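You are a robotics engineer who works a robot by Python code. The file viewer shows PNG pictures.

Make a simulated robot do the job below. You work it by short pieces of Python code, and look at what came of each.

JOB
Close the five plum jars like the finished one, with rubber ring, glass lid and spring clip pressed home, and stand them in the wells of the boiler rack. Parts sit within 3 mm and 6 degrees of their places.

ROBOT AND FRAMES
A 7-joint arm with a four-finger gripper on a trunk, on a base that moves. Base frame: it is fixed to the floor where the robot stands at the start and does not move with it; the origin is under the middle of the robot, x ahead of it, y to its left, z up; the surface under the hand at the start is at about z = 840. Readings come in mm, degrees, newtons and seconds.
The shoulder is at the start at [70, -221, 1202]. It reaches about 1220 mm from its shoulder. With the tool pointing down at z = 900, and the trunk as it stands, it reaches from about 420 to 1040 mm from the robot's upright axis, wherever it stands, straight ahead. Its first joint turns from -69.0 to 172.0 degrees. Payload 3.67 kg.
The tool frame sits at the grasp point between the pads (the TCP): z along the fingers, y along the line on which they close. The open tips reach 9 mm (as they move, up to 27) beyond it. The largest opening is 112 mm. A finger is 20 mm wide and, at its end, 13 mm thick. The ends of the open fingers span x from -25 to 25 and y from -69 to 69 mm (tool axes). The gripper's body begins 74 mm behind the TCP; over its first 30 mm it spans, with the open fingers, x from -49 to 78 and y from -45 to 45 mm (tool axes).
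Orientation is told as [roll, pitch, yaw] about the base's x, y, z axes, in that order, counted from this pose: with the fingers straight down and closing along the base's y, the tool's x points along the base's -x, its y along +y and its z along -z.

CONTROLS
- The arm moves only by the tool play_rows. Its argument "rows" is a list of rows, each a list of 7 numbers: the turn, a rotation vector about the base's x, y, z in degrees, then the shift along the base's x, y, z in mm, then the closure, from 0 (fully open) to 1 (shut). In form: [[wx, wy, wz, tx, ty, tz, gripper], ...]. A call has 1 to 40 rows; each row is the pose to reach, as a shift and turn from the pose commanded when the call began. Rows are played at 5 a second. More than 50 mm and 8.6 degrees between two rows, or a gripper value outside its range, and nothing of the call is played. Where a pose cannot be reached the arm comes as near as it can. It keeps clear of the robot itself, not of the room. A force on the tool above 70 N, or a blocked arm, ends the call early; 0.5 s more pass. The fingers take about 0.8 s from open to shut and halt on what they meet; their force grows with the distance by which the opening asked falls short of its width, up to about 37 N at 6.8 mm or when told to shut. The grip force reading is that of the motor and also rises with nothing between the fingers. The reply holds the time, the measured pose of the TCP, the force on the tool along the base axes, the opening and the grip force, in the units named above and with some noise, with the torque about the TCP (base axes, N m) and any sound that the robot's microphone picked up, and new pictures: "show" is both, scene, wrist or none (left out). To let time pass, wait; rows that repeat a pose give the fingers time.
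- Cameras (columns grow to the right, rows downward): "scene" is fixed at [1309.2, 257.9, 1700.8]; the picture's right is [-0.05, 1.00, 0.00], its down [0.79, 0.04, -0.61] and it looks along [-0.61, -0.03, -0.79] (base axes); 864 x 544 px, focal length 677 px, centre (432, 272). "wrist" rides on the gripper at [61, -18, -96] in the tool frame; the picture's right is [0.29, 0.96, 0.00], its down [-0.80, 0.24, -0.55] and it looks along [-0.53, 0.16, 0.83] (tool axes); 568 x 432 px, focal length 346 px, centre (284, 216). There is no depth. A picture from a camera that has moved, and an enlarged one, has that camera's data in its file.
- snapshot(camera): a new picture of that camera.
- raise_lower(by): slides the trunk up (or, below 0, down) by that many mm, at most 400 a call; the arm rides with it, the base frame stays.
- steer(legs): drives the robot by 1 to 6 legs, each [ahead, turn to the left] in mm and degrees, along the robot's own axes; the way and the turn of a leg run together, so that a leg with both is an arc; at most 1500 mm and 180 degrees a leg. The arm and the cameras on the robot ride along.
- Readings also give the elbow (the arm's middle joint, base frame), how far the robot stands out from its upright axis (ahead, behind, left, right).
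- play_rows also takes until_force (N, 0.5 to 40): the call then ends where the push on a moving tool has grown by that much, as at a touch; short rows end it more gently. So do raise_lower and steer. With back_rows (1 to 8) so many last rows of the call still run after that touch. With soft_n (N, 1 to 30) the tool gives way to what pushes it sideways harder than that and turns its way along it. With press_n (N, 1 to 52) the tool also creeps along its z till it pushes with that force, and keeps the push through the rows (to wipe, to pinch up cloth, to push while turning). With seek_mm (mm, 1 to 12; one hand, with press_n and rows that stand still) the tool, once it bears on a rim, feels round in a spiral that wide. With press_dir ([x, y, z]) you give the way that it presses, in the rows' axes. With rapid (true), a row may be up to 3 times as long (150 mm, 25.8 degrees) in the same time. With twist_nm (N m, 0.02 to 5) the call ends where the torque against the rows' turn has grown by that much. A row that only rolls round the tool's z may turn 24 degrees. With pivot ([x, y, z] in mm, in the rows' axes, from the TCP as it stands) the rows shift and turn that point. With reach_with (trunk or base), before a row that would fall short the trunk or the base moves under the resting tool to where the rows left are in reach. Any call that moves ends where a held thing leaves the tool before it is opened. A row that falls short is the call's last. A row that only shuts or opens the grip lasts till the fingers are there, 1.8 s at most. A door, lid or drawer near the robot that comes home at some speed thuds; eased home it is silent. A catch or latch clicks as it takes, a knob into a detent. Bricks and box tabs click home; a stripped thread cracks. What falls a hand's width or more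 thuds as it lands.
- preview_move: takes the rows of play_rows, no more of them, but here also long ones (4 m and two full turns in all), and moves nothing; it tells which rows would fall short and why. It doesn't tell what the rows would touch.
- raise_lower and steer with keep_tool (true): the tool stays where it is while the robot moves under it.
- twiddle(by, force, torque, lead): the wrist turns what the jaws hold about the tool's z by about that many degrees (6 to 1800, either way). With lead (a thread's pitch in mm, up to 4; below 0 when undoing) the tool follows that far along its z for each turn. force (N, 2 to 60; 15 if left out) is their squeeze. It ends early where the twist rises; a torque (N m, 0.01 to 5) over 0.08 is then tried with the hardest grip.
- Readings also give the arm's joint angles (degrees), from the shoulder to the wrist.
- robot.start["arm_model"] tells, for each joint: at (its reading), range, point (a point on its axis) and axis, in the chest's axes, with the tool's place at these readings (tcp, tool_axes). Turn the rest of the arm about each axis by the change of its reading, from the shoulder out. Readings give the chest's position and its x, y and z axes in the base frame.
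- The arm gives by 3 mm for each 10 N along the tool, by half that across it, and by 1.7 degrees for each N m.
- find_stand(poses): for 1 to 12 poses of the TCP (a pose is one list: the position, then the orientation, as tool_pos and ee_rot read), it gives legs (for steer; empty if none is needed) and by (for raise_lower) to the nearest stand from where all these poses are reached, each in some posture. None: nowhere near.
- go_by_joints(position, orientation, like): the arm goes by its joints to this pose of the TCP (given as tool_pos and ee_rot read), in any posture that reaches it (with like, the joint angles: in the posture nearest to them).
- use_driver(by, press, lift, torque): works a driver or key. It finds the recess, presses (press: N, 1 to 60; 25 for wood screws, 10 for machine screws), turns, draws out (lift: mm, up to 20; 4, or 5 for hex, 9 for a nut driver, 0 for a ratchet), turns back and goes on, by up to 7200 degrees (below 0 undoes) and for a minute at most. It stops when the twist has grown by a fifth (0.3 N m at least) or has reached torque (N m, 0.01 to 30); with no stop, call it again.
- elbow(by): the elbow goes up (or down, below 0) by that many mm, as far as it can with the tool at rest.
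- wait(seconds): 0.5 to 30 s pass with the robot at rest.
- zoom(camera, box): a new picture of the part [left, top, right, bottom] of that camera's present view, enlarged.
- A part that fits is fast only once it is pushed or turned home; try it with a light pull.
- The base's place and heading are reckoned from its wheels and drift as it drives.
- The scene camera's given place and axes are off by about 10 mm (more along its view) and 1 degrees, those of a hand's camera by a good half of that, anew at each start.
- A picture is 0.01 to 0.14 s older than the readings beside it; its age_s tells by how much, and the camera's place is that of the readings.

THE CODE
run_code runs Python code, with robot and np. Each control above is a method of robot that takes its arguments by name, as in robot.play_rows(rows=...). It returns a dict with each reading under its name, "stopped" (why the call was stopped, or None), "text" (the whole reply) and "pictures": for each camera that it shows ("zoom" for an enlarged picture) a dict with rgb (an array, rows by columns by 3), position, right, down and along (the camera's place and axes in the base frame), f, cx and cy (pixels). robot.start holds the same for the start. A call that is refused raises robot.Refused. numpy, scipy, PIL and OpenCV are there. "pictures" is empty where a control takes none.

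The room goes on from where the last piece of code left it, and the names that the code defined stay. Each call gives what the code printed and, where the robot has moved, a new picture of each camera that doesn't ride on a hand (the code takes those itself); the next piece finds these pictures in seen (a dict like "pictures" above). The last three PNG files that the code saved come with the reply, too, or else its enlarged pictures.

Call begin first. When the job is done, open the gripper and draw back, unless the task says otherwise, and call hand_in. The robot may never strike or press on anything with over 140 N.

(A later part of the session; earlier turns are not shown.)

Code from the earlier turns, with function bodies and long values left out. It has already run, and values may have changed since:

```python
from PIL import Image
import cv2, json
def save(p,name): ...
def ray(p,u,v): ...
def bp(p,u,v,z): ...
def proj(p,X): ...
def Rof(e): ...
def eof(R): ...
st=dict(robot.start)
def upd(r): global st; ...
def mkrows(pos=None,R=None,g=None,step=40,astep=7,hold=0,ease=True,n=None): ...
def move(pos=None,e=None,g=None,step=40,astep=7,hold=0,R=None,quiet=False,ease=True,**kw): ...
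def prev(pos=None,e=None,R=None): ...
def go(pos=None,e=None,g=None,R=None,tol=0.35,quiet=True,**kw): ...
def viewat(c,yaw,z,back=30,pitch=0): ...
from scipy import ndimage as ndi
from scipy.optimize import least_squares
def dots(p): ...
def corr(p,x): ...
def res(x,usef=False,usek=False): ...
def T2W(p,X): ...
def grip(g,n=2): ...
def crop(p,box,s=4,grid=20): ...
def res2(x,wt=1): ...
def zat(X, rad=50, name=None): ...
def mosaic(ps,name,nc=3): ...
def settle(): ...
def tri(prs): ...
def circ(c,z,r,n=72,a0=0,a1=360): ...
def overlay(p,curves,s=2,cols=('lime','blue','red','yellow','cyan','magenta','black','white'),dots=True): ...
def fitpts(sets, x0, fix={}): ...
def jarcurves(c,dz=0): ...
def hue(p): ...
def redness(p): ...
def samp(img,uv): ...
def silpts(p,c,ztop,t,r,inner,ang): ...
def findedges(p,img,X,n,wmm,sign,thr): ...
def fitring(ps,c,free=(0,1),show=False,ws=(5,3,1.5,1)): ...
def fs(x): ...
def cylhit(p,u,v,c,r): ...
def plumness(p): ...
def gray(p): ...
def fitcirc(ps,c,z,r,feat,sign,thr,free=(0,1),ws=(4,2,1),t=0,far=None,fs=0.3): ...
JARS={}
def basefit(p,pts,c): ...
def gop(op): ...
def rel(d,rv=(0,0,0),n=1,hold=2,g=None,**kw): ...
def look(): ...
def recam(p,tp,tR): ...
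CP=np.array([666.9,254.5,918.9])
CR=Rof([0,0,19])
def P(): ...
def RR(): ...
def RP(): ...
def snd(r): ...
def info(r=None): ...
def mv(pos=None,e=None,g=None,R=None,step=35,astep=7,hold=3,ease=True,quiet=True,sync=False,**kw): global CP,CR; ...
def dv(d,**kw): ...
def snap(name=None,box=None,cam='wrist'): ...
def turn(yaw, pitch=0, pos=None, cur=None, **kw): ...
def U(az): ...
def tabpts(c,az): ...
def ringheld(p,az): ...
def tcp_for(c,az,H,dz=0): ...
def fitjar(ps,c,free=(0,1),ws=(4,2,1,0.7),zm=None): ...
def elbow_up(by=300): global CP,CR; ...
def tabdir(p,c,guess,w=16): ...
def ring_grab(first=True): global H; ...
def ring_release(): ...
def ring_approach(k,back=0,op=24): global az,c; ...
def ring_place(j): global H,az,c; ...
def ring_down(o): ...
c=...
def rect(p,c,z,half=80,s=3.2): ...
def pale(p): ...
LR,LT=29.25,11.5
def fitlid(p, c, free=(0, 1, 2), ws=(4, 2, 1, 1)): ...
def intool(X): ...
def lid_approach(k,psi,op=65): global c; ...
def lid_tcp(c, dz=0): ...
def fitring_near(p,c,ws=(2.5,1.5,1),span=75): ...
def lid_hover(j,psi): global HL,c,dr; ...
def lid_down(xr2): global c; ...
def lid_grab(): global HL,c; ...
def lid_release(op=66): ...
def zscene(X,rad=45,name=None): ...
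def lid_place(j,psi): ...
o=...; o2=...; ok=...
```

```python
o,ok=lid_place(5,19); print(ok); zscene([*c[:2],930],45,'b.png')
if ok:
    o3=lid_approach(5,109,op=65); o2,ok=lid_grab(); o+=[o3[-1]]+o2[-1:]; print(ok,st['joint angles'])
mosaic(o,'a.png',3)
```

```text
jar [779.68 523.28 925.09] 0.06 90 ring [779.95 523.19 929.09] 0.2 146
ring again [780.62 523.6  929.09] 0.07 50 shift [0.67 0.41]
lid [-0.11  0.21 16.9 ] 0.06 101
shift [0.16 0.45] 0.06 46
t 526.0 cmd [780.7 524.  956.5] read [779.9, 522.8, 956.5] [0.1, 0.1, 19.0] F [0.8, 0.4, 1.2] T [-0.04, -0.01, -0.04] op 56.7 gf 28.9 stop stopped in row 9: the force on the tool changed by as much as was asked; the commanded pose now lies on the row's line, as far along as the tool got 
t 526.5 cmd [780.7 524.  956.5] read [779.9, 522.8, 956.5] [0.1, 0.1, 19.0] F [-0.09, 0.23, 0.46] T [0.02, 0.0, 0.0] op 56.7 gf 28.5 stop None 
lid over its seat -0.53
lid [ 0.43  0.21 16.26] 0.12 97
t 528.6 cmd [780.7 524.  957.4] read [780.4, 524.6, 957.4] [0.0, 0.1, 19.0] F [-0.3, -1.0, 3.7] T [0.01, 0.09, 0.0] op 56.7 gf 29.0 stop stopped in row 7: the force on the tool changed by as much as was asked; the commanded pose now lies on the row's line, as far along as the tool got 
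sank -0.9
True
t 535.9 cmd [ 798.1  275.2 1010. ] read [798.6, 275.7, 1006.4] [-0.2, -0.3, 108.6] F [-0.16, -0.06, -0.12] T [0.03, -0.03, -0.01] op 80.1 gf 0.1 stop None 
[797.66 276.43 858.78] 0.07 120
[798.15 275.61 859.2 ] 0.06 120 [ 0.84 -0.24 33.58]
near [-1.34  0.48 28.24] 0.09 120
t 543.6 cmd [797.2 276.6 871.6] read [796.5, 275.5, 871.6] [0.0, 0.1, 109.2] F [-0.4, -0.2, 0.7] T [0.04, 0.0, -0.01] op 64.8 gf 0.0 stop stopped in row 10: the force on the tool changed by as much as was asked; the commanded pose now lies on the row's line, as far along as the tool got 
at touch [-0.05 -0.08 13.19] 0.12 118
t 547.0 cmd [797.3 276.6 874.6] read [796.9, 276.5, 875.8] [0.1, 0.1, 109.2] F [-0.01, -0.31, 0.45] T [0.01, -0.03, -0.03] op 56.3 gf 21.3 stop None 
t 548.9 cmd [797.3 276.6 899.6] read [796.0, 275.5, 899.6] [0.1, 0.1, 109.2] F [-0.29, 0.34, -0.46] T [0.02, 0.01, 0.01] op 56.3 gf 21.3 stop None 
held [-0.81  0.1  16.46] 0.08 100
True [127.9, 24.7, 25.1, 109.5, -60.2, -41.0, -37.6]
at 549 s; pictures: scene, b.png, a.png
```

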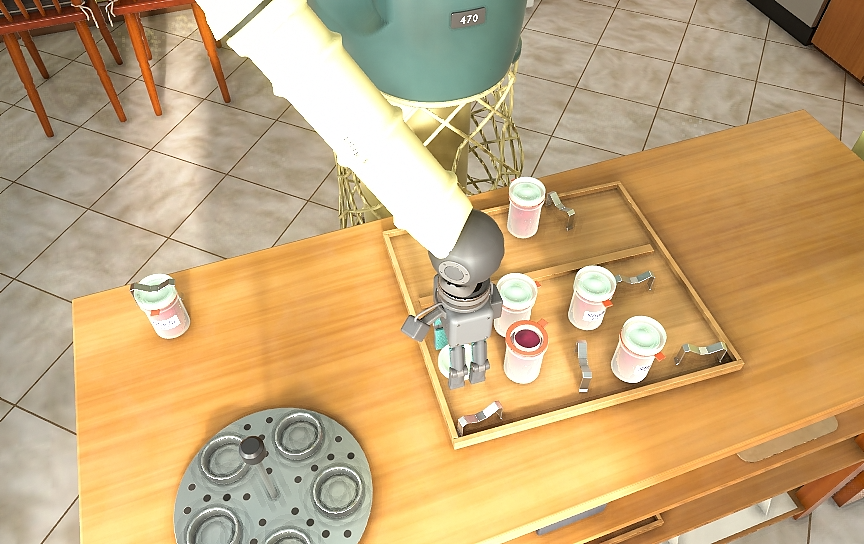

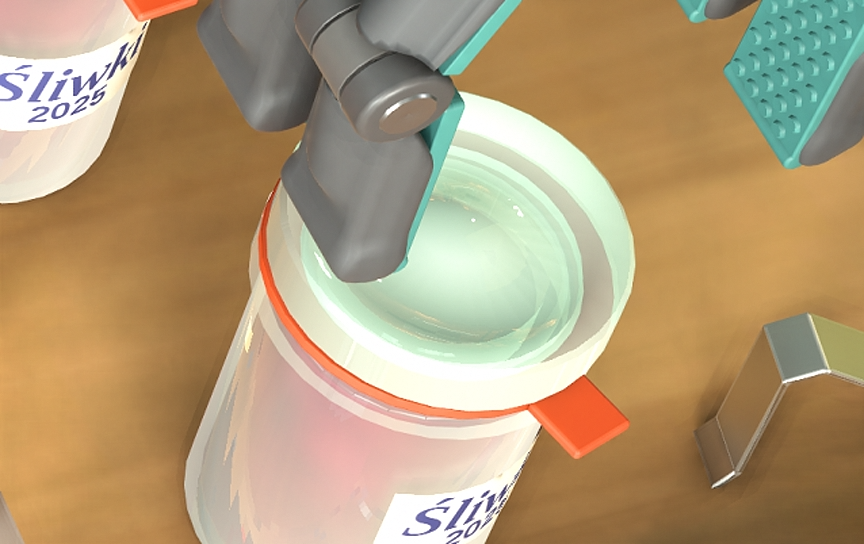

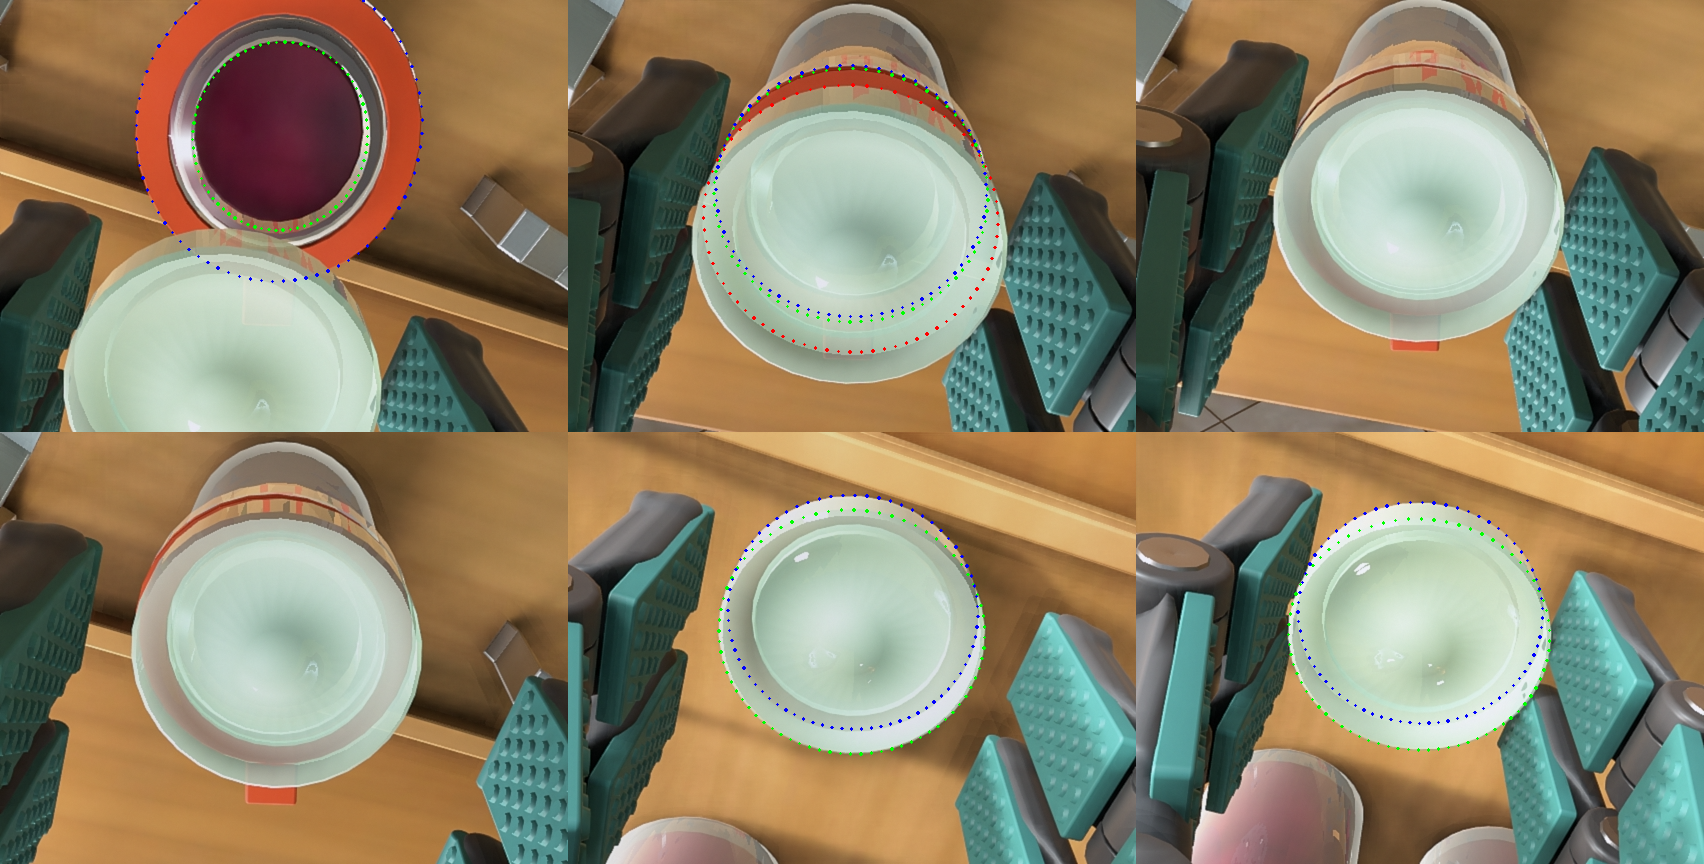

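```python
JARS[3]=np.array([786.5,368.3])
o,ok=lid_place(3,14); print(ok); zscene([*c[:2],930],45,'b.png')
mosaic(o,'a.png',2)
```

```text
t 555.5 cmd [824.7 377.8 989.7] read [826.3, 380.1, 990.9] [-0.2, 0.0, 14.3] F [0.08, -0.09, -0.99] T [0.02, 0.05, 0.01] op 56.3 gf 21.5 stop None 
jar [787.74 367.5  925.43] 0.06 90 ring [787.82 367.28 929.43] 0.31 140
ring again [787.84 367.76 929.43] 0.07 44 shift [0.02 0.47]
lid [-0.78  0.14 16.19] 0.08 98
shift [0.39 0.15] 0.07 46
t 562.2 cmd [787.5 367.9 957.2] read [787.0, 366.2, 957.2] [-0.2, -0.1, 14.3] F [-1.3, 0.8, -0.7] T [-0.03, 0.0, 0.0] op 56.3 gf 21.6 stop stopped in row 10: the force on the tool changed by as much as was asked; the commanded pose now lies on the row's line, as far along as the tool got 
t 562.7 cmd [787.5 367.9 957.2] read [787.4, 366.2, 956.7] [-0.2, -0.1, 14.3] F [0.2, -0.4, -0.79] T [0.02, 0.0, -0.03] op 56.3 gf 22.3 stop None 
lid over its seat 0.11
lid [-0.87  0.16 16.22] 0.09 93
t 564.8 cmd [787.5 367.9 956.8] read [786.4, 366.9, 956.8] [0.1, 0.1, 14.3] F [-0.5, 0.7, 1.2] T [0.03, 0.04, 0.01] op 56.3 gf 21.7 stop stopped in row 7: the force on the tool changed by as much as was asked; the commanded pose now lies on the row's line, as far along as the tool got 
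sank 0.4
True
at 568 s; pictures: scene, b.png, a.png
```

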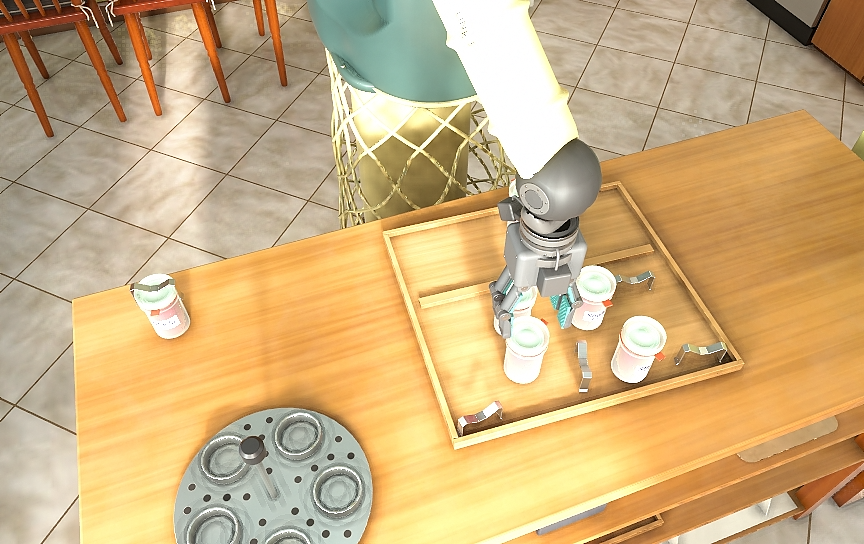

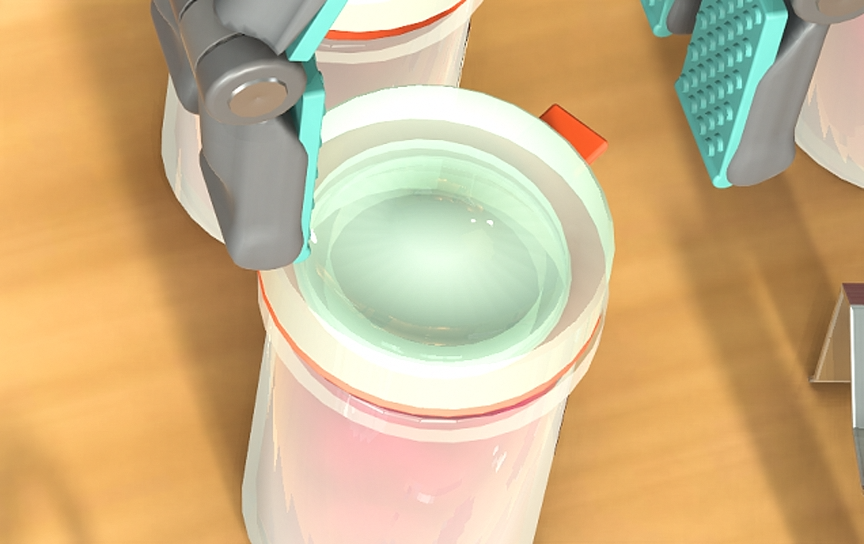

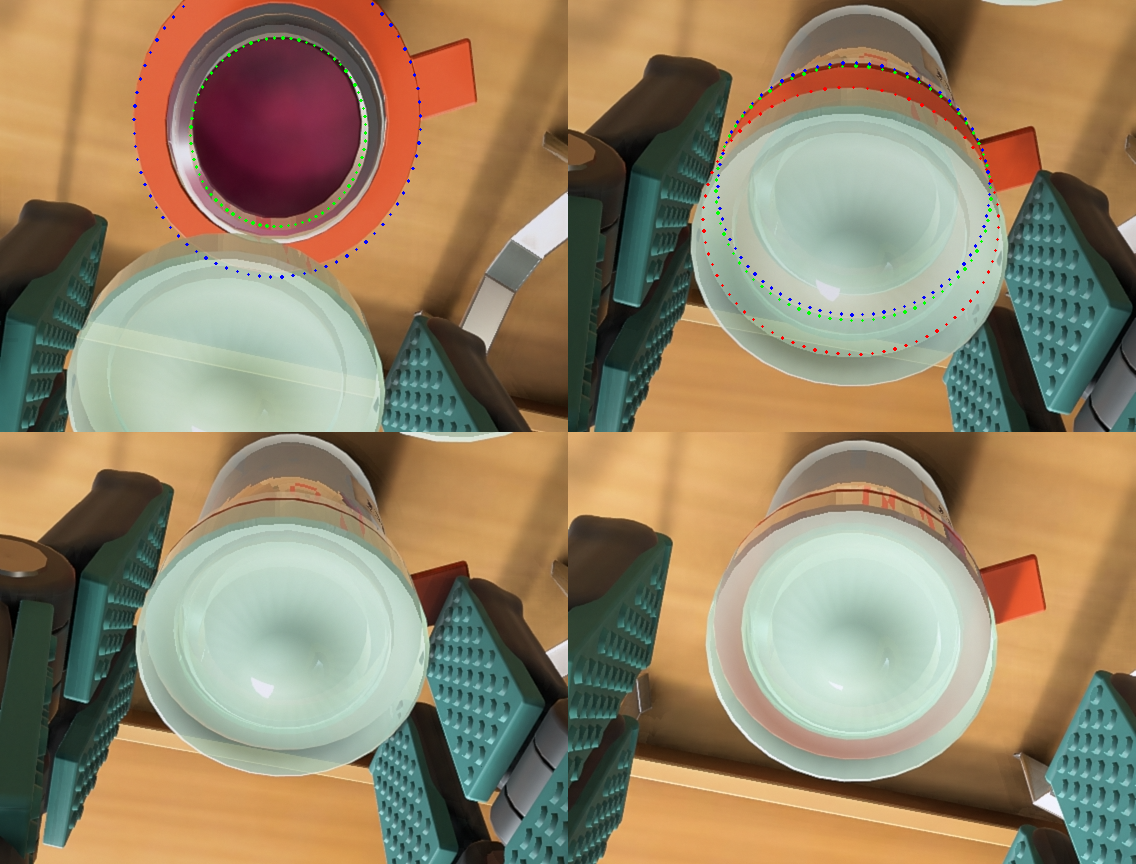

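```python
mv([CP[0],CP[1],1020],hold=0,g=0); mv([650,540,1020],[0,0,14],hold=1); elbow_up()
cc=np.array([637.7,545,875.])
CV=[]
mv([*(cc+U(14)*30)[:2],985],[0,0,14],sync=True); settle(); CV.append(zat(cc,42))
mv([*(cc-U(14)*30)[:2],985],[0,0,14]); settle(); CV.append(zat(cc,42))
mv([*(cc-U(14)*65)[:2],950],[0,-20,14]); settle(); CV.append(zat(cc,42))
mosaic([cv2.resize(np.asarray(p['rgb']),None,fx=2,fy=2,interpolation=cv2.INTER_CUBIC)[130:730] for p in CV],'a.png',1)
```

```text
elbow [487.2, 250.9, 1588.9] [142.5, -11.1, 28.7, 103.9, -14.6, -39.1, 48.4]
at 579 s; pictures: scene, a.png
```

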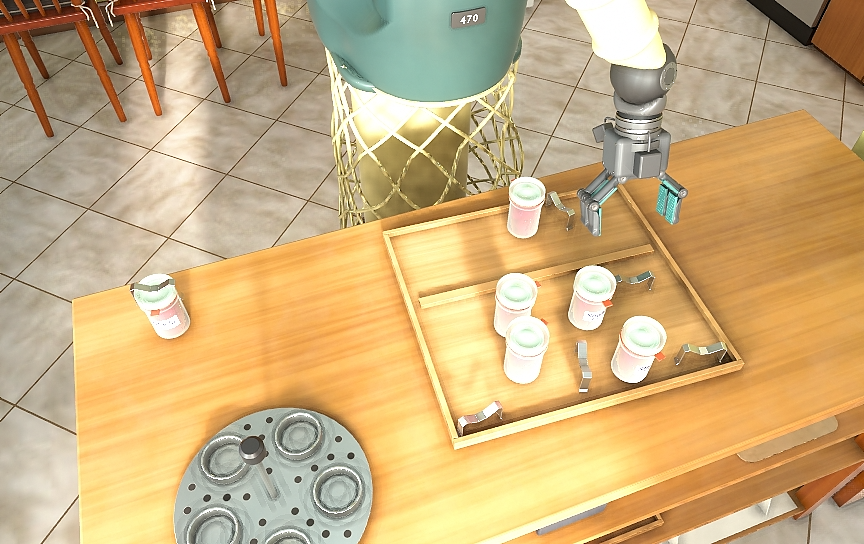

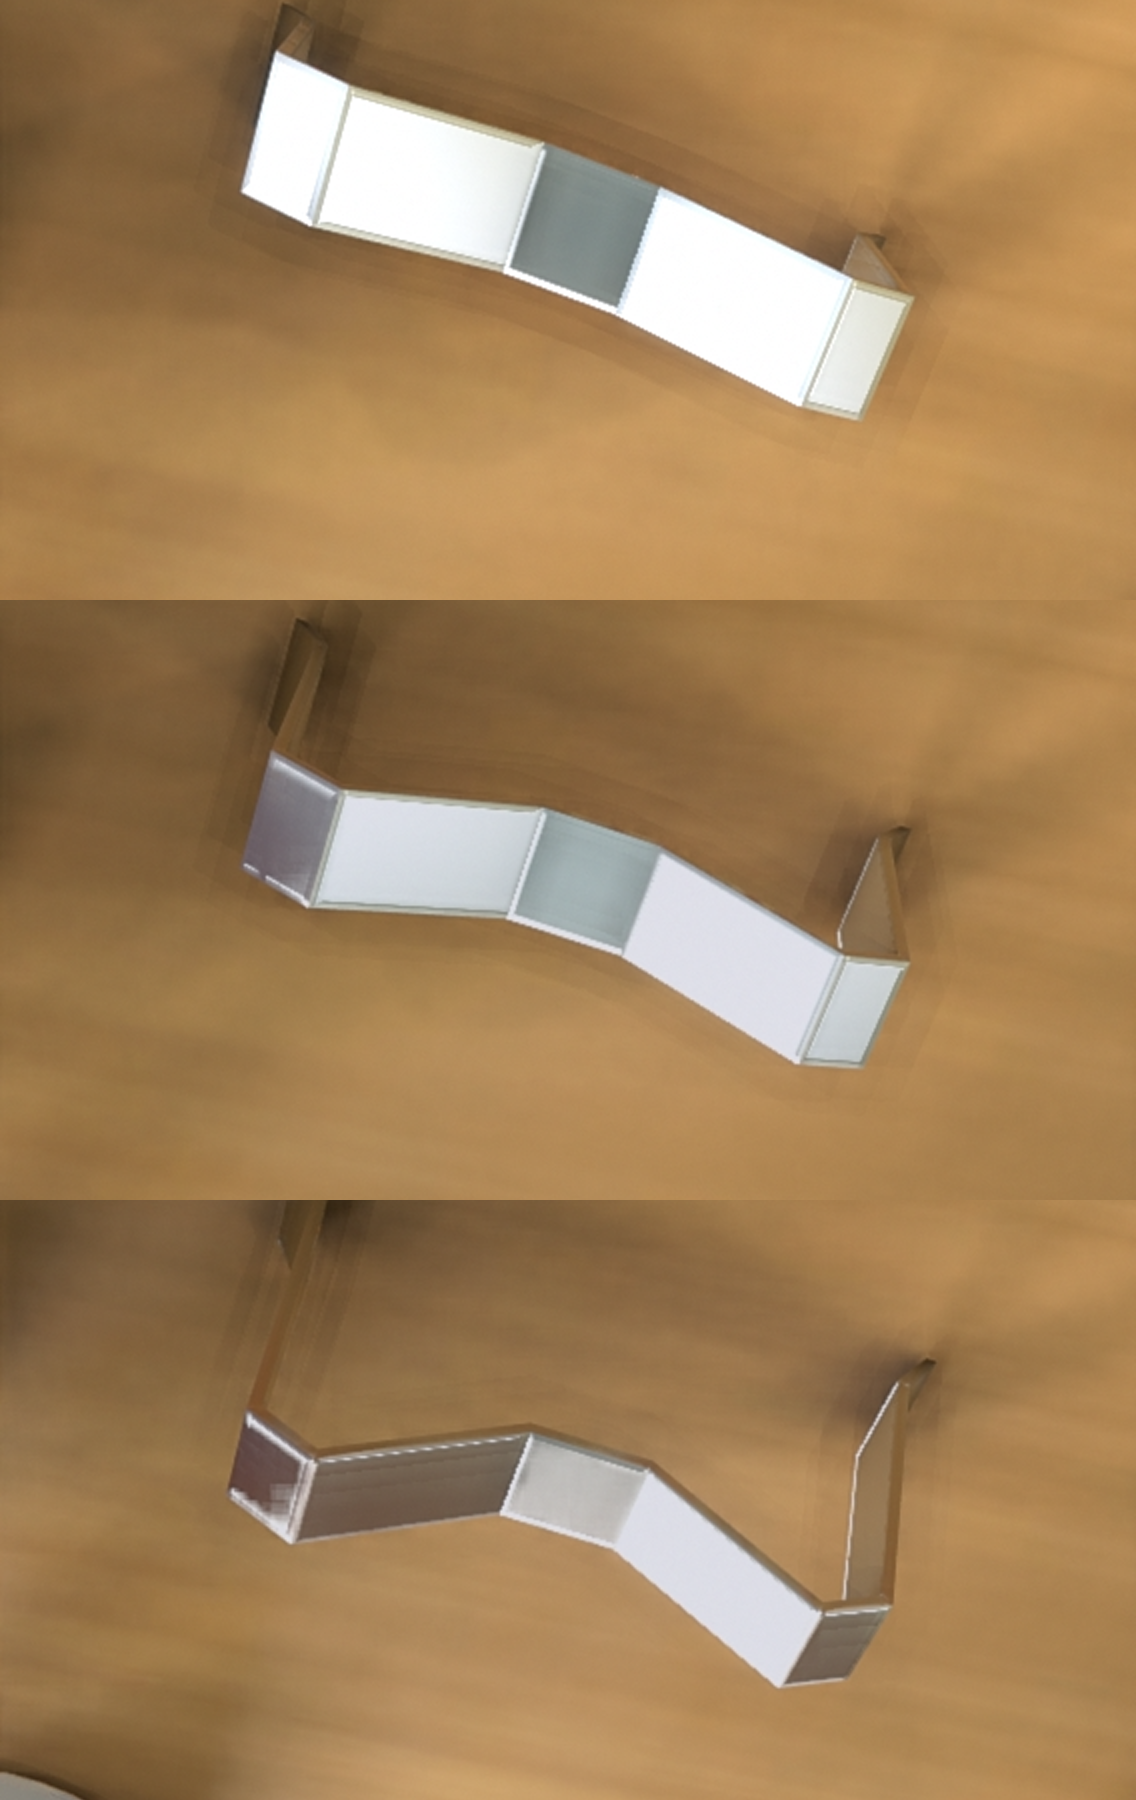

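```python
OB=[dict(n=[(276,52),(350,88),(544,145),(659,187),(851,279),(913,297)],f=[(242,192),(314,225),(504,272),(619,313),(801,405),(859,419)],ft={-1:(282,4),1:(884,236)}),
dict(n=[(273,152),(343,191),(543,208),(661,249),(843,356),(909,362)],f=[(244,268),(308,307),(507,317),(623,354),(797,463),(862,467)],ft={-1:(298,18),1:(908,228)}),
dict(n=[(247,212),(316,259),(531,232),(650,268),(822,411),(891,405)],f=[(229,297),(292,342),(501,314),(614,349),(779,487),(846,479)],ft={1:(935,160)})]
def fcl(x):
    c=x[:3]; a=x[3]; s1,s2,s3,h2,h3,w,sf,hf=x[4:12]; o=[]
    S=[-s3,-s2,-s1,s1,s2,s3]; Hh=[h3,h2,0,0,h2,h3]
    for k,(p,ob) in enumerate(zip(CV,OB)):
        d=x[12+3*k:15+3*k]
        for key,sg in (('n',1),('f',-1)):
            X=np.array([c+d+U(a)*s+U(a+90)*sg*w+[0,0,h] for s,h in zip(S,Hh)])
            o.append((proj(p,X)-(np.array(ob[key])+[0,130])/2).ravel())
        for sg,uv in ob['ft'].items():
            o.append(proj(p,c+d+U(a)*sg*sf+U(a+90)*w+[0,0,hf])-(np.array(uv)+[0,130])/2)
        o.append(d/0.6*0.5)
    return np.concatenate(o)
s=least_squares(fcl,np.r_[637.7,545,876,104,6,24,31,11,8,6,34,-26,np.zeros(9)]); print(s.x.round(2),np.sqrt((s.fun**2).mean()))
print(tri([(CV[1],893/2,(232+130)/2),(CV[2],905/2,(184+130)/2)])[0]-s.x[:3])
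```

```text
[ 6.3482e+02  5.4465e+02  8.7646e+02  1.0202e+02  5.8500e+00  2.4030e+01
  3.0850e+01  1.1090e+01  7.7700e+00  5.9400e+00  3.3650e+01 -2.7570e+01
 -2.0000e-02 -1.5000e-01  5.0000e-01 -4.9000e-01  2.2000e-01  8.0000e-02
  5.1000e-01 -7.0000e-02 -5.8000e-01] 0.4938865994080832
[-13.93559064  27.96259596 -20.37249243]
at 579 s; pictures: none, as the robot has not moved
```

```python
CS=np.array([-30.95,-24.03,-5.85,5.85,24.03,30.95]); CH=np.array([7.8,11.1,0,0,11.1,7.8]); CWd=5.95
def clipmodel(x,dense=1.0):
    # x: middle top centre, azimuth ; returns points, tangents, kinds
    c=np.array(x[:3]); u=U(x[3]); v=U(x[3]+90); Z=np.array([0,0,1.]); Pn=[];T=[]
    for i in range(5):
        n=max(2,int(np.hypot(CS[i+1]-CS[i],CH[i+1]-CH[i])/dense/1.5))
        for t in (np.arange(n)+0.5)/n:
            for sg in (-1,1):
                Pn.append(c+u*(CS[i]+t*(CS[i+1]-CS[i]))+Z*(CH[i]+t*(CH[i+1]-CH[i]))+v*sg*CWd); d=u*(CS[i+1]-CS[i])+Z*(CH[i+1]-CH[i]); T.append(d/np.linalg.norm(d))
    for i in range(6):
        for t in np.linspace(-4.5,4.5,7):
            Pn.append(c+u*CS[i]+Z*CH[i]+v*t); T.append(v)
    return np.array(Pn),np.array(T)
def clipfeet(x):
    c=np.array(x[:3]); u=U(x[3]); v=U(x[3]+90)
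    return np.array([c+u*sg*s+v*t+[0,0,h] for sg in (-1,1) for s,h in ((33.65,-27.5),(30.9,-21)) for t in np.linspace(-6,6,5)])
def fitclip(ps,x0,free=(0,1,3),ws=(4,2.5,1.5,1,0.7)):
    x=np.array(x0,float); free=list(free)
    L=[cv2.cvtColor(np.asarray(p['rgb']),cv2.COLOR_RGB2LAB).astype(float) for p in ps]
    L=[[ndi.gaussian_filter(l[...,k],0.8)*wt for k,wt in ((0,0.5),(1,1),(2,1.3))] for l in L]
    FM=[]
    for p in ps:
        a=hue(p); f=(((a[...,1]-a[...,0])>22)&(a[...,0]<0.75*a[...,1])).astype(np.uint8); FM.append(cv2.dilate(f,np.ones((7,7),np.uint8)).astype(float))
    for w in ws:
        O=[]
        for p,l,fm in zip(ps,L,FM):
            X,T=clipmodel(x); uv=proj(p,X); tg=proj(p,X+T*0.5)-uv; tg/=np.linalg.norm(tg,axis=1,keepdims=True); nn=np.c_[tg[:,1],-tg[:,0]]
            sc=p['f']/((x[:3]-p['position'])@p['along']); W_=max(2.5,w*sc); s=np.arange(-W_,W_+.01,0.25)
            g=0
            for ch in l:
                pr=np.mean([samp(ch,uv[:,None]+s[None,:,None]*nn[:,None]+k*tg[:,None]) for k in (-1.5,0,1.5)],0)
                g=g+(ndi.gaussian_filter1d(pr,3,axis=1,order=1,mode='nearest')*4)**2
            g=np.sqrt(g); gw=g*np.exp(-0.5*(s/W_)**2); i=gw.argmax(1); e=uv+s[i][:,None]*nn
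            ok=(g[np.arange(len(i)),i]>3)&(i>1)&(i<len(s)-2)&(samp(fm,e)<0.1)&(e[:,1]>3)&(e[:,1]<429)
            O.append((p,ok,e,nn,sc))
        def f(y):
            q=x.copy(); q[free]=y; X,_=clipmodel(q)
            return np.concatenate([(((proj(p,X)-e)*nn).sum(1)/sc)[ok] for p,ok,e,nn,sc in O])
        s=least_squares(f,x[free],loss='cauchy',f_scale=0.3); x[free]=s.x
    return x,round(float(np.median(np.abs(s.fun))),2),len(s.fun)
def clipov(p,x,s=1): return overlay(p,[clipmodel(x,2)[0],clipfeet(x)],s,cols=('red','blue'))
k=2; xk=np.array([634.8,544.6,876.5,102.])
mv([600,530,1010],[0,0,30],hold=0)
turn(xk[3],0,[xk[0],xk[1],1000],g=gop(50),sync=True)
mv([xk[0],xk[1],xk[2]+70],[0,0,xk[3]],sync=True); settle()
p=zat(xk[:3],42); x,m,n=fitclip([p],xk); print(x.round(2),m,n); print(fitclip([p],x,free=range(4),ws=(1,0.7)))
Image.fromarray(clipov(p,x,2)).save('a.png')
```

```text
[634.6  544.44 876.5  101.83] 0.13 132
(array([634.77336746, 544.10096856, 877.50458923, 101.82517065]), 0.11, 132)
at 586 s; pictures: scene, a.png
```

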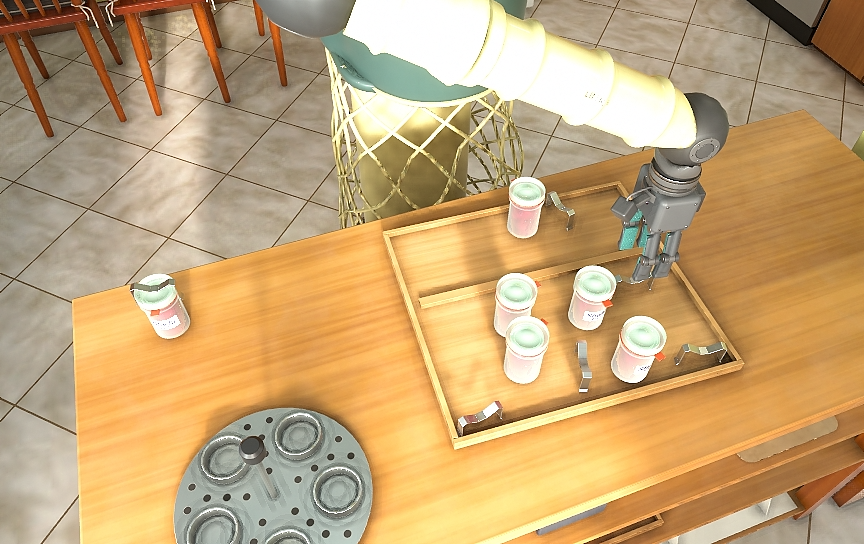

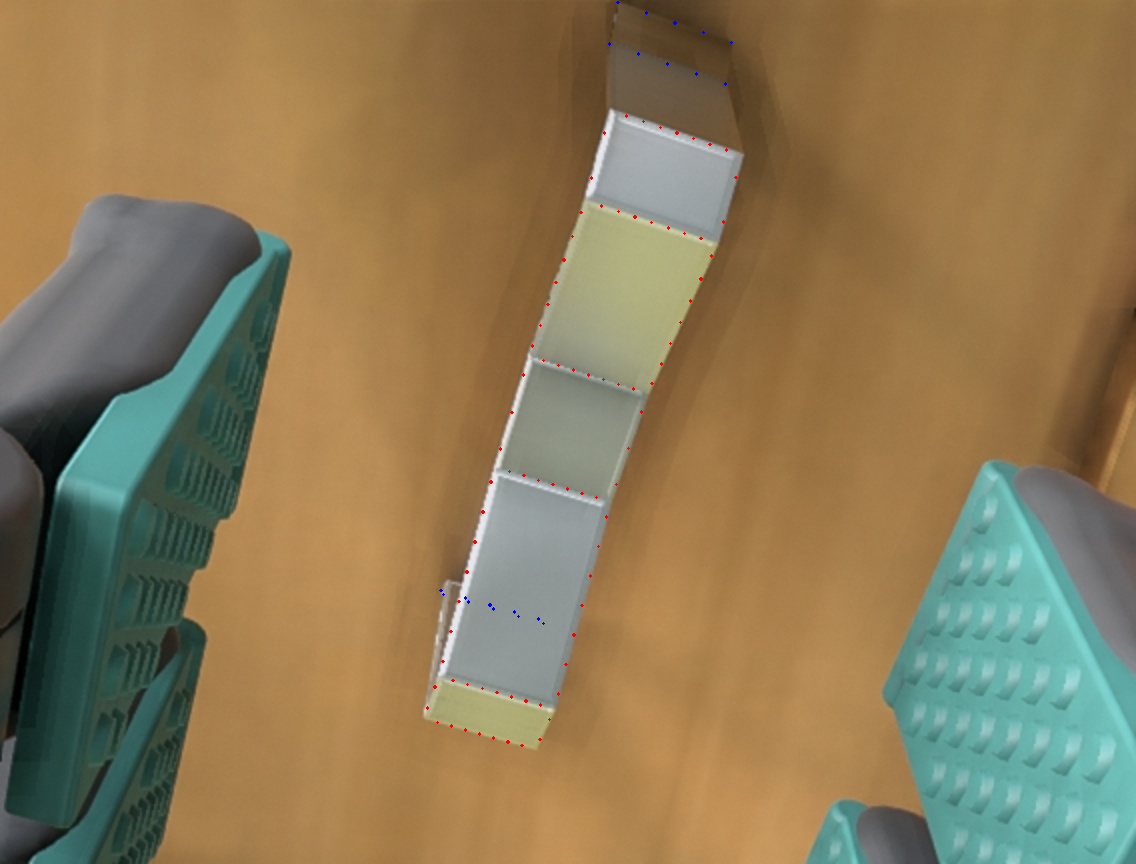

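```python
def clip_in_tool(x): 
    t=intool(x[:3]); return np.r_[t,(x[3]-eof(CR)[2]+90)%180-90]
def clip_grab(x):
    global HC
    mv([x[0],x[1],x[2]+46],[0,0,x[3]],g=gop(26),step=15)
    p=zat(x[:3],42); x,m,n=fitclip([p],x,free=range(4),ws=(2,1.5,1,0.7)); print('near',clip_in_tool(x).round(2),x.round(1),m,n); o=[clipov(p,x)]
    if m>0.25 or np.abs(clip_in_tool(x)-[0,0,46,0]).max()>3: print('CHECK'); return o,False
    mv([x[0],x[1],x[2]+44],[0,0,x[3]],hold=1)
    r=mv([x[0],x[1],x[2]+28.5],step=3,until_force=2.5)
    if r['stopped']: return o,False
    for it in range(3):
        p=zat(x[:3],42); x,m,n=fitclip([p],x,free=range(4),ws=(1.5,1,0.7)); t=clip_in_tool(x); print('down',t.round(2),m,n)
        if abs(t[0])<1 and abs(t[1])<0.6 and abs(t[2]-28.5)<1: break
        mv([x[0],x[1],x[2]+28.5],hold=4)
    o.append(clipov(p,x))
    dv([0,0,0],g=gop(15),hold=1); dv([0,0,0],g=gop(3),hold=4,quiet=False)
    dv([0,0,25],step=8,quiet=False)
    x[2]+=25; p=zat(x[:3],42); x2,m,n=fitclip([p],x,free=range(4),ws=(1.5,1,0.7)); HC=clip_in_tool(x2); print('held',HC.round(2),m,n); o.append(clipov(p,x2))
    HC=np.r_[t[0],0,t[2],0] if np.abs(HC-t).max()>1.5 else np.r_[(t[0]+HC[0])/2,0.15,(t[2]+HC[2])/2,0]
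    return o,11<st['opening']<13
x[2]=877
o,ok=clip_grab(x); print(ok,HC); mosaic(o,'a.png',3); zscene(CP-[0,0,25],50,'b.png');
```

```text
near [-0.33  0.16 43.65  0.09] [634.4 544.7 879.4 101.9] 0.11 132
down [ 0.89 -0.76 29.56  0.11] 0.08 128
down [-0.24 -0.73 28.51  0.09] 0.08 127
down [-0.04  0.36 28.29  0.13] 0.07 127
t 594.2 cmd [636.  544.4 906.8] read [636.0, 544.6, 906.5] [-0.2, 0.1, 101.9] F [-0.1, 0.01, 0.32] T [-0.02, -0.03, 0.01] op 11.9 gf 34.1 stop None 
t 596.1 cmd [636.  544.4 931.8] read [634.5, 545.5, 931.7] [-0.2, 0.0, 101.8] F [-0.04, 0.1, -0.23] T [0.02, -0.03, 0.01] op 11.9 gf 33.6 stop None 
held [-0.4   0.09 28.14  0.37] 0.08 57
True [-0.21982866  0.15       28.21577016  0.        ]
at 596 s; pictures: scene, a.png, b.png
```

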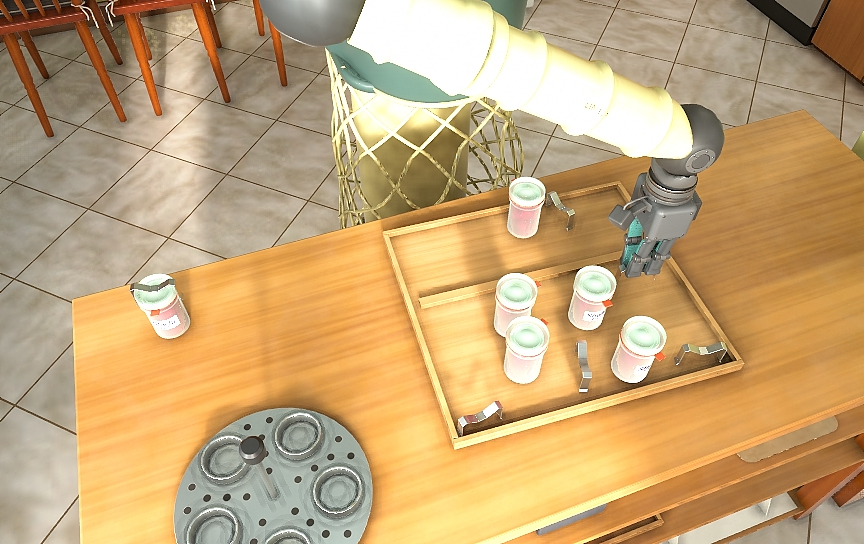

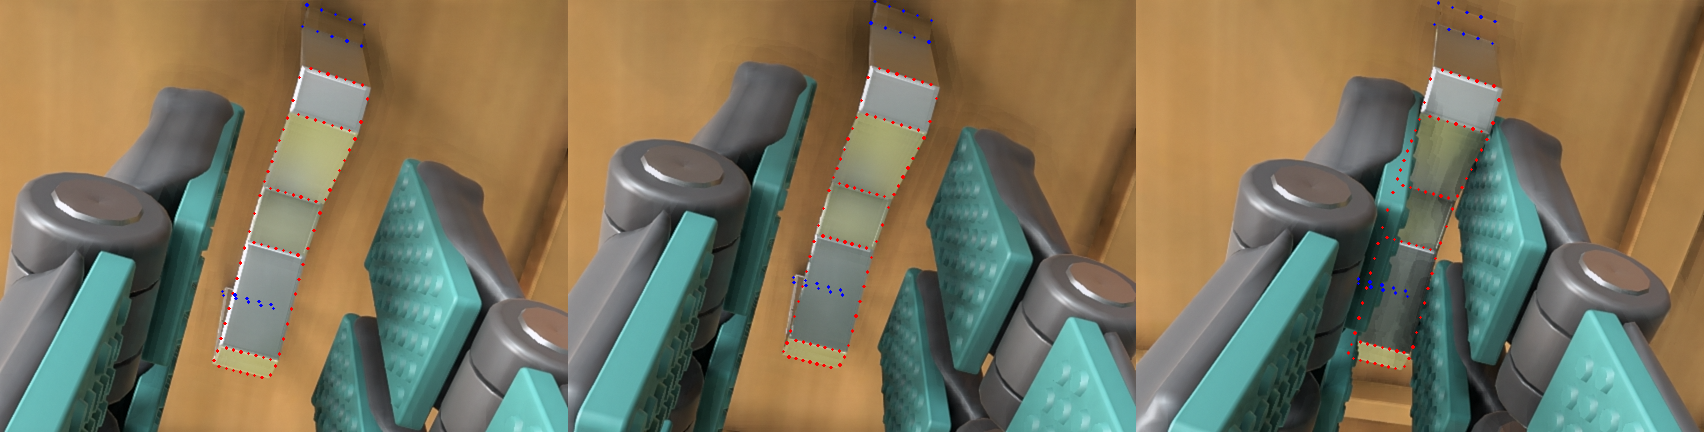

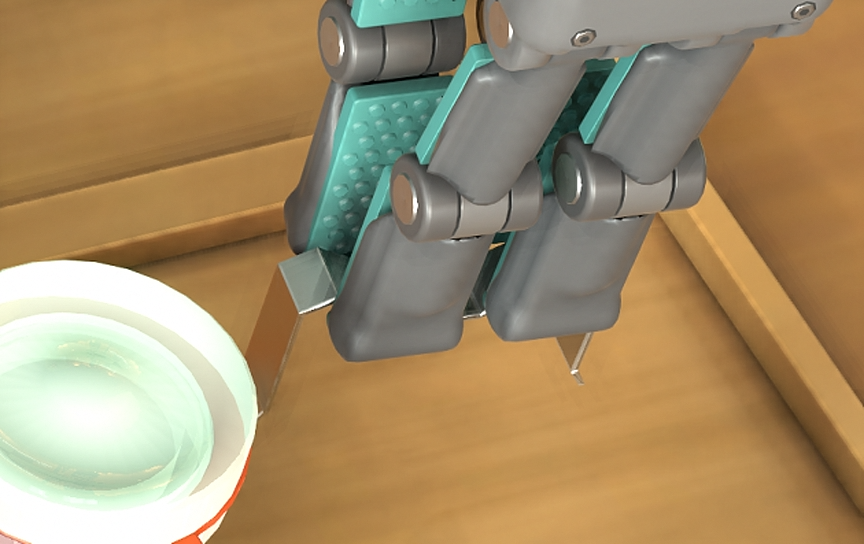

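```python
CLAZ={1:117,2:28,3:46,4:110,5:122}
def fingmask(p):
    # what the shut hand and the clip hide, from the tool frame
    polys=[]
    tp,tR=p['tp'],p['tR']; h=p['op']/2
    M=np.zeros((432,568),np.uint8)
    def box(xs,ys,zs):
        X=np.array([[a,b,c] for a in xs for b in ys for c in zs]); uv=proj(p,tp+X@tR.T)
        cv2.fillConvexPoly(M,cv2.convexHull(uv.astype(np.float32)).astype(np.int32),1)
    for sg in (-1,1):
        box((-26,26),(sg*(h-0.5),sg*(h+14.5)),(-10,27.5)); box((-27,27),(sg*h,sg*(h+21)),(-30,-6)); box((-26,26),(sg*h,sg*40),(-70,-25))
    if h<8: box((-35,35),(-7,7),(15,57))
    return cv2.dilate(M,np.ones((7,7),np.uint8)).astype(float)
def lidface(p):
    a=hue(p); return (a[...,1]-a[...,0])/255*2+pale(p)*0.7
def fittop(p,c,free=(0,1),ws=(4,2,1,0.7),t=0,near=True):
    # outline of a lid on its jar: far half by its top edge, near half by the ring's red band
    x=np.array(c[:3],float); free=list(free); img=lidface(p); red=redness(p); fm=fingmask(p)
    for w in ws:
        ang=np.radians(np.arange(0,360,2.)); X,n=silpts(p,x,x[2],LT,LR,False,ang); far=X[:,2]>x[2]-1
        X=np.c_[X[:,:2],np.full(len(X),x[2])]
        rr=np.where(far,LR,LR-RCH); X[:,:2]=x[:2]+n*rr[:,None]
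        e,nn,ok,sc=findedges(p,img,X,n,w,-1,0.012); ok&=samp(fm,e)<0.1
        if not near: ok&=far
        n_,r_,e,nn,sc=n[ok],rr[ok],e[ok],nn[ok],np.median(sc)
        def f(y):
            q=x.copy(); q[free]=y
            return ((proj(p,np.c_[q[:2]+n_*r_[:,None],np.full(len(r_),q[2])])-e)*nn).sum(1)/sc
        s=least_squares(f,x[free],loss='cauchy',f_scale=0.25); x[free]=s.x
    return x,round(float(np.median(np.abs(s.fun))),2),len(s.fun),e
RCH=0.0
def clip_tcp(c,dz): # c: lid's top centre ; dz: the clip's height over home
    return np.array([c[0],c[1],c[2]+1.2+dz])-CR@HC[:3]
def showfit(p,x,e,s=1):
    im=overlay(p,[circ(x,x[2],LR),circ(x,x[2]-LT,LR)],s).copy()
    for u,v in e*s: cv2.circle(im,(int(u),int(v)),1,(255,0,0),-1)
    return im
j=4; psi=CLAZ[j]; c=np.array([*JARS[j],941.])
mv([CP[0],CP[1],1025],hold=0); elbow_up()
turn(psi,0,c+U(psi)*38+[0,0,90],sync=True)
mv(clip_tcp(c,50)+U(psi)*38,sync=True); settle()
p=zat(c,48); x,m,n,e=fittop(p,c,free=(0,1,2)); print(x.round(2),m,n); print(fitlid(p,x))
o=[showfit(p,x,e,2)]; pA=p
mv(clip_tcp(x,36),step=15,hold=4)
p=zat(c,48); x2,m,n,e=fittop(p,x); print(x2.round(2),m,n); o.append(showfit(p,x2,e,2)); pB=p
mosaic(o,'a.png',1)
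```

```text
elbow [491.1, 243.4, 1591.9] [142.5, -9.5, 31.7, 104.5, -19.1, -40.2, -34.7]
[691.65 467.68 940.  ] 0.03 113
(array([691.66856997, 467.65575464, 940.14520581]), 0.05, 87)
[693.47 467.17 940.  ] 0.25 33
at 605 s; pictures: scene, a.png
```

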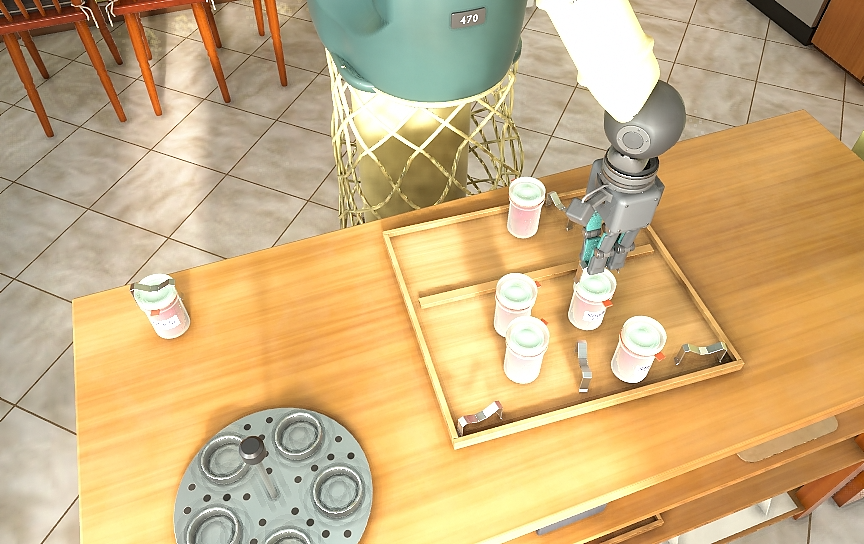

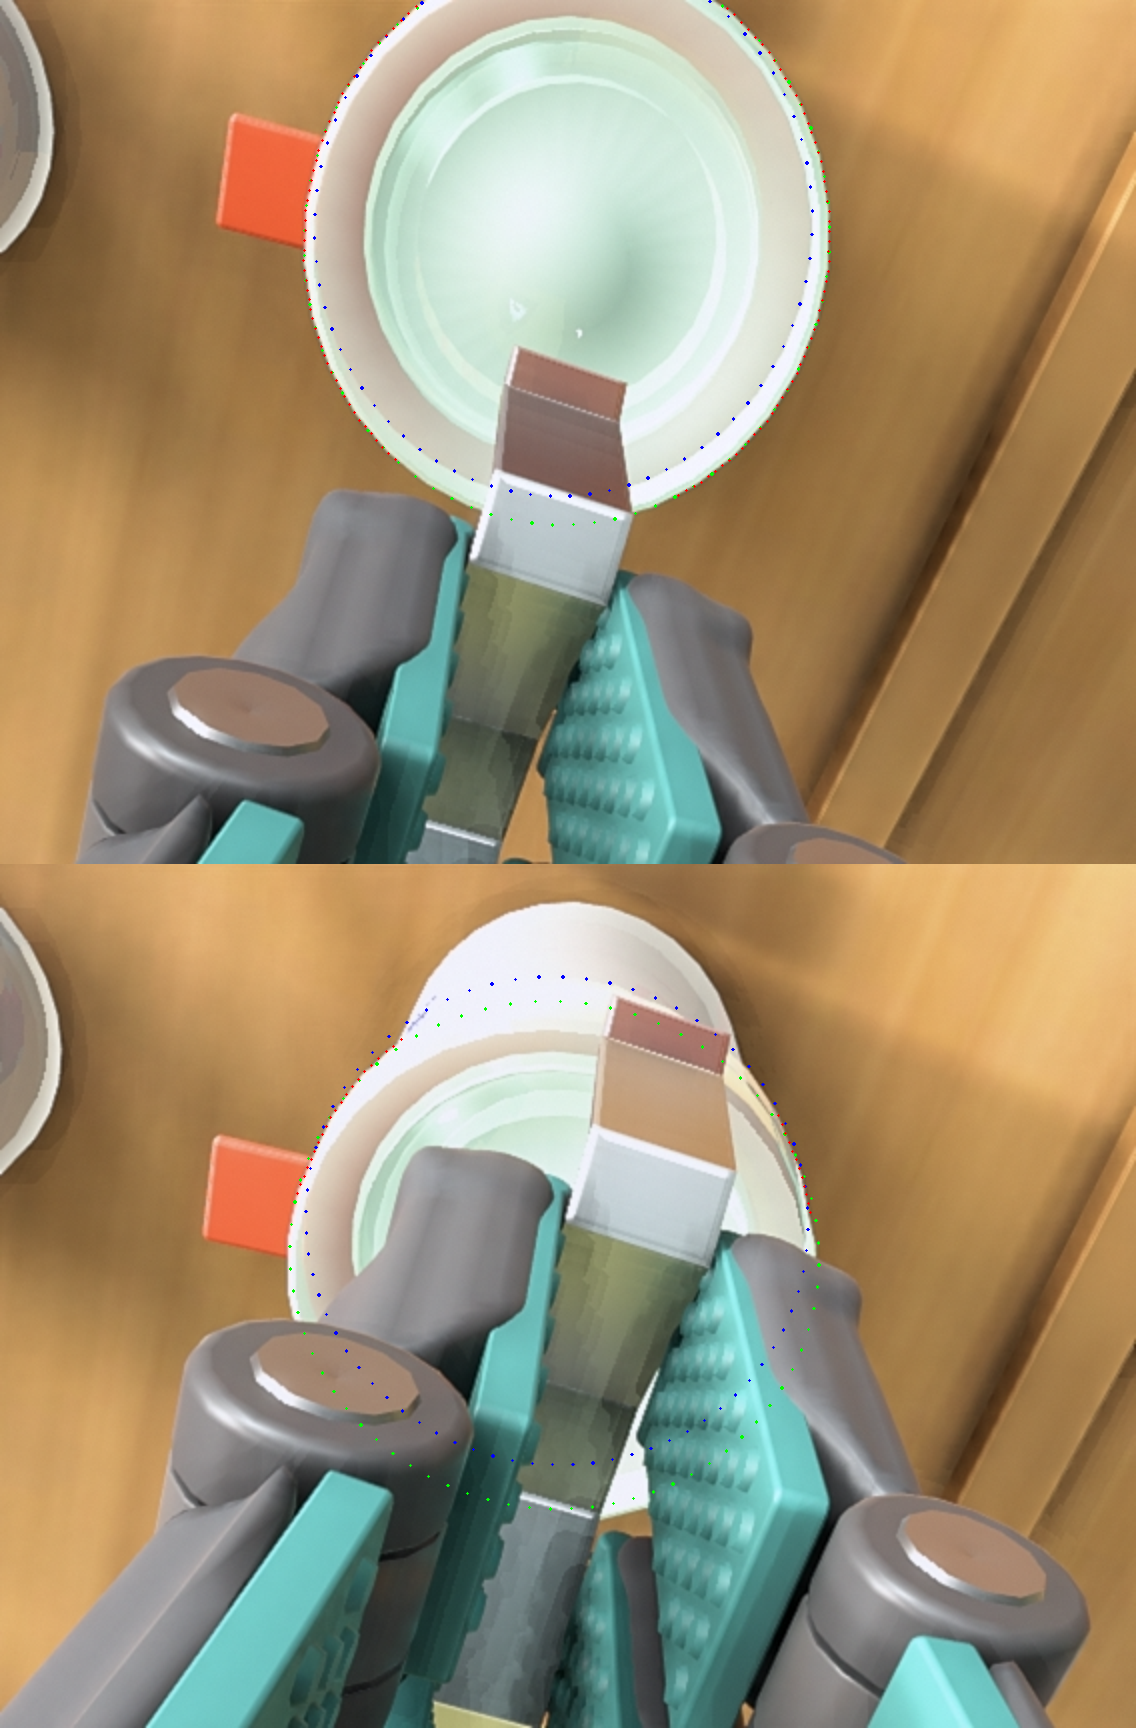

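```python
zt_=x[2]-LT
for a,b in (((233,114),(215,272)),((217,224),(203,372))):
    A_=bp(pA,a[0]/2,a[1]/2,zt_); B_=bp(pB,b[0]/2,b[1]/2,zt_); print(A_.round(2),(B_-A_).round(2))
tA=(bp(pA,233/2,114/2,zt_)+bp(pA,217/2,224/2,zt_))/2-x; print('tab az',np.degrees(np.arctan2(tA[1],tA[0])))
def fitboth(p,c,ws=(3,2,1,0.7)):
    # far-side top edge of the lid where free, and the near arc of the jar's foot
    x=np.array(c[:3],float); img=lidface(p); fm=fingmask(p); pl=pale(p)
    d=np.array(p['position'])[:2]-x[:2]; a0=np.arctan2(d[1],d[0])
    for w in ws:
        ang=a0+np.radians(np.arange(72,289,1.5)); n1=np.c_[np.cos(ang),np.sin(ang)]
        e1,nn1,ok1,sc1=findedges(p,img,np.c_[x[:2]+LR*n1,np.full(len(n1),x[2])],n1,w,-1,0.012); ok1&=samp(fm,e1)<0.1
        ang=a0+np.radians(np.arange(-60,61,3)); n2=np.c_[np.cos(ang),np.sin(ang)]
        e2,nn2,ok2,sc2=findedges(p,pl,np.c_[x[:2]+RB*n2,np.full(len(n2),x[2]-HB)],n2,w,-1,0.012); ok2&=samp(fm,e2)<0.1
        def f(y):
            return np.r_[(((proj(p,np.c_[y+LR*n1,np.full(len(n1),x[2])])-e1)*nn1).sum(1)/np.median(sc1))[ok1],(((proj(p,np.c_[y+RB*n2,np.full(len(n2),x[2]-HB)])-e2)*nn2).sum(1)/np.median(sc2))[ok2]]
        s=least_squares(f,x[:2],loss='cauchy',f_scale=0.3); x[:2]=s.x
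    return x,round(float(np.median(np.abs(s.fun))),2),(int(ok1.sum()),int(ok2.sum())),np.r_[e1[ok1],e2[ok2]]
RB,HB=26.1,91.3
def fingmask(p):
    tp,tR=p['tp'],p['tR']; h=p['op']/2; M=np.zeros((432,568),np.uint8)
    def box(xs,ys,zs):
        X=np.array([[a,b,c] for a in xs for b in ys for c in zs]); uv=proj(p,tp+X@tR.T)
        cv2.fillConvexPoly(M,cv2.convexHull(uv.astype(np.float32)).astype(np.int32),1)
    for sg in (-1,1):
        box((-25,25),(sg*(h-0.5),sg*(h+13.5)),(-10,26)); box((-26,26),(sg*h,sg*(h+19)),(-27,-8)); box((-25,25),(sg*h,sg*36),(-70,-28))
    if h<8: box((-34,34),(-6.5,6.5),(15,56))
    return cv2.dilate(M,np.ones((5,5),np.uint8)).astype(float)
x3,m,n,e=fitboth(pB,x); print(x3.round(2),m,n,(x3-x).round(2))
Image.fromarray(showfit(pB,x3,e,2)).save('a.png'); zscene(x+[0,0,10],50,'b.png');
```

```text
[729.97 479.24 928.5 ] [1.5  1.25 0.  ]
[725.53 490.06 928.5 ] [1.31 1.46 0.  ]
tab az 25.18033577527129
[691.86 468.97 940.  ] 0.08 (7, 41) [0.2  1.29 0.  ]
at 605 s; pictures: a.png, b.png
```

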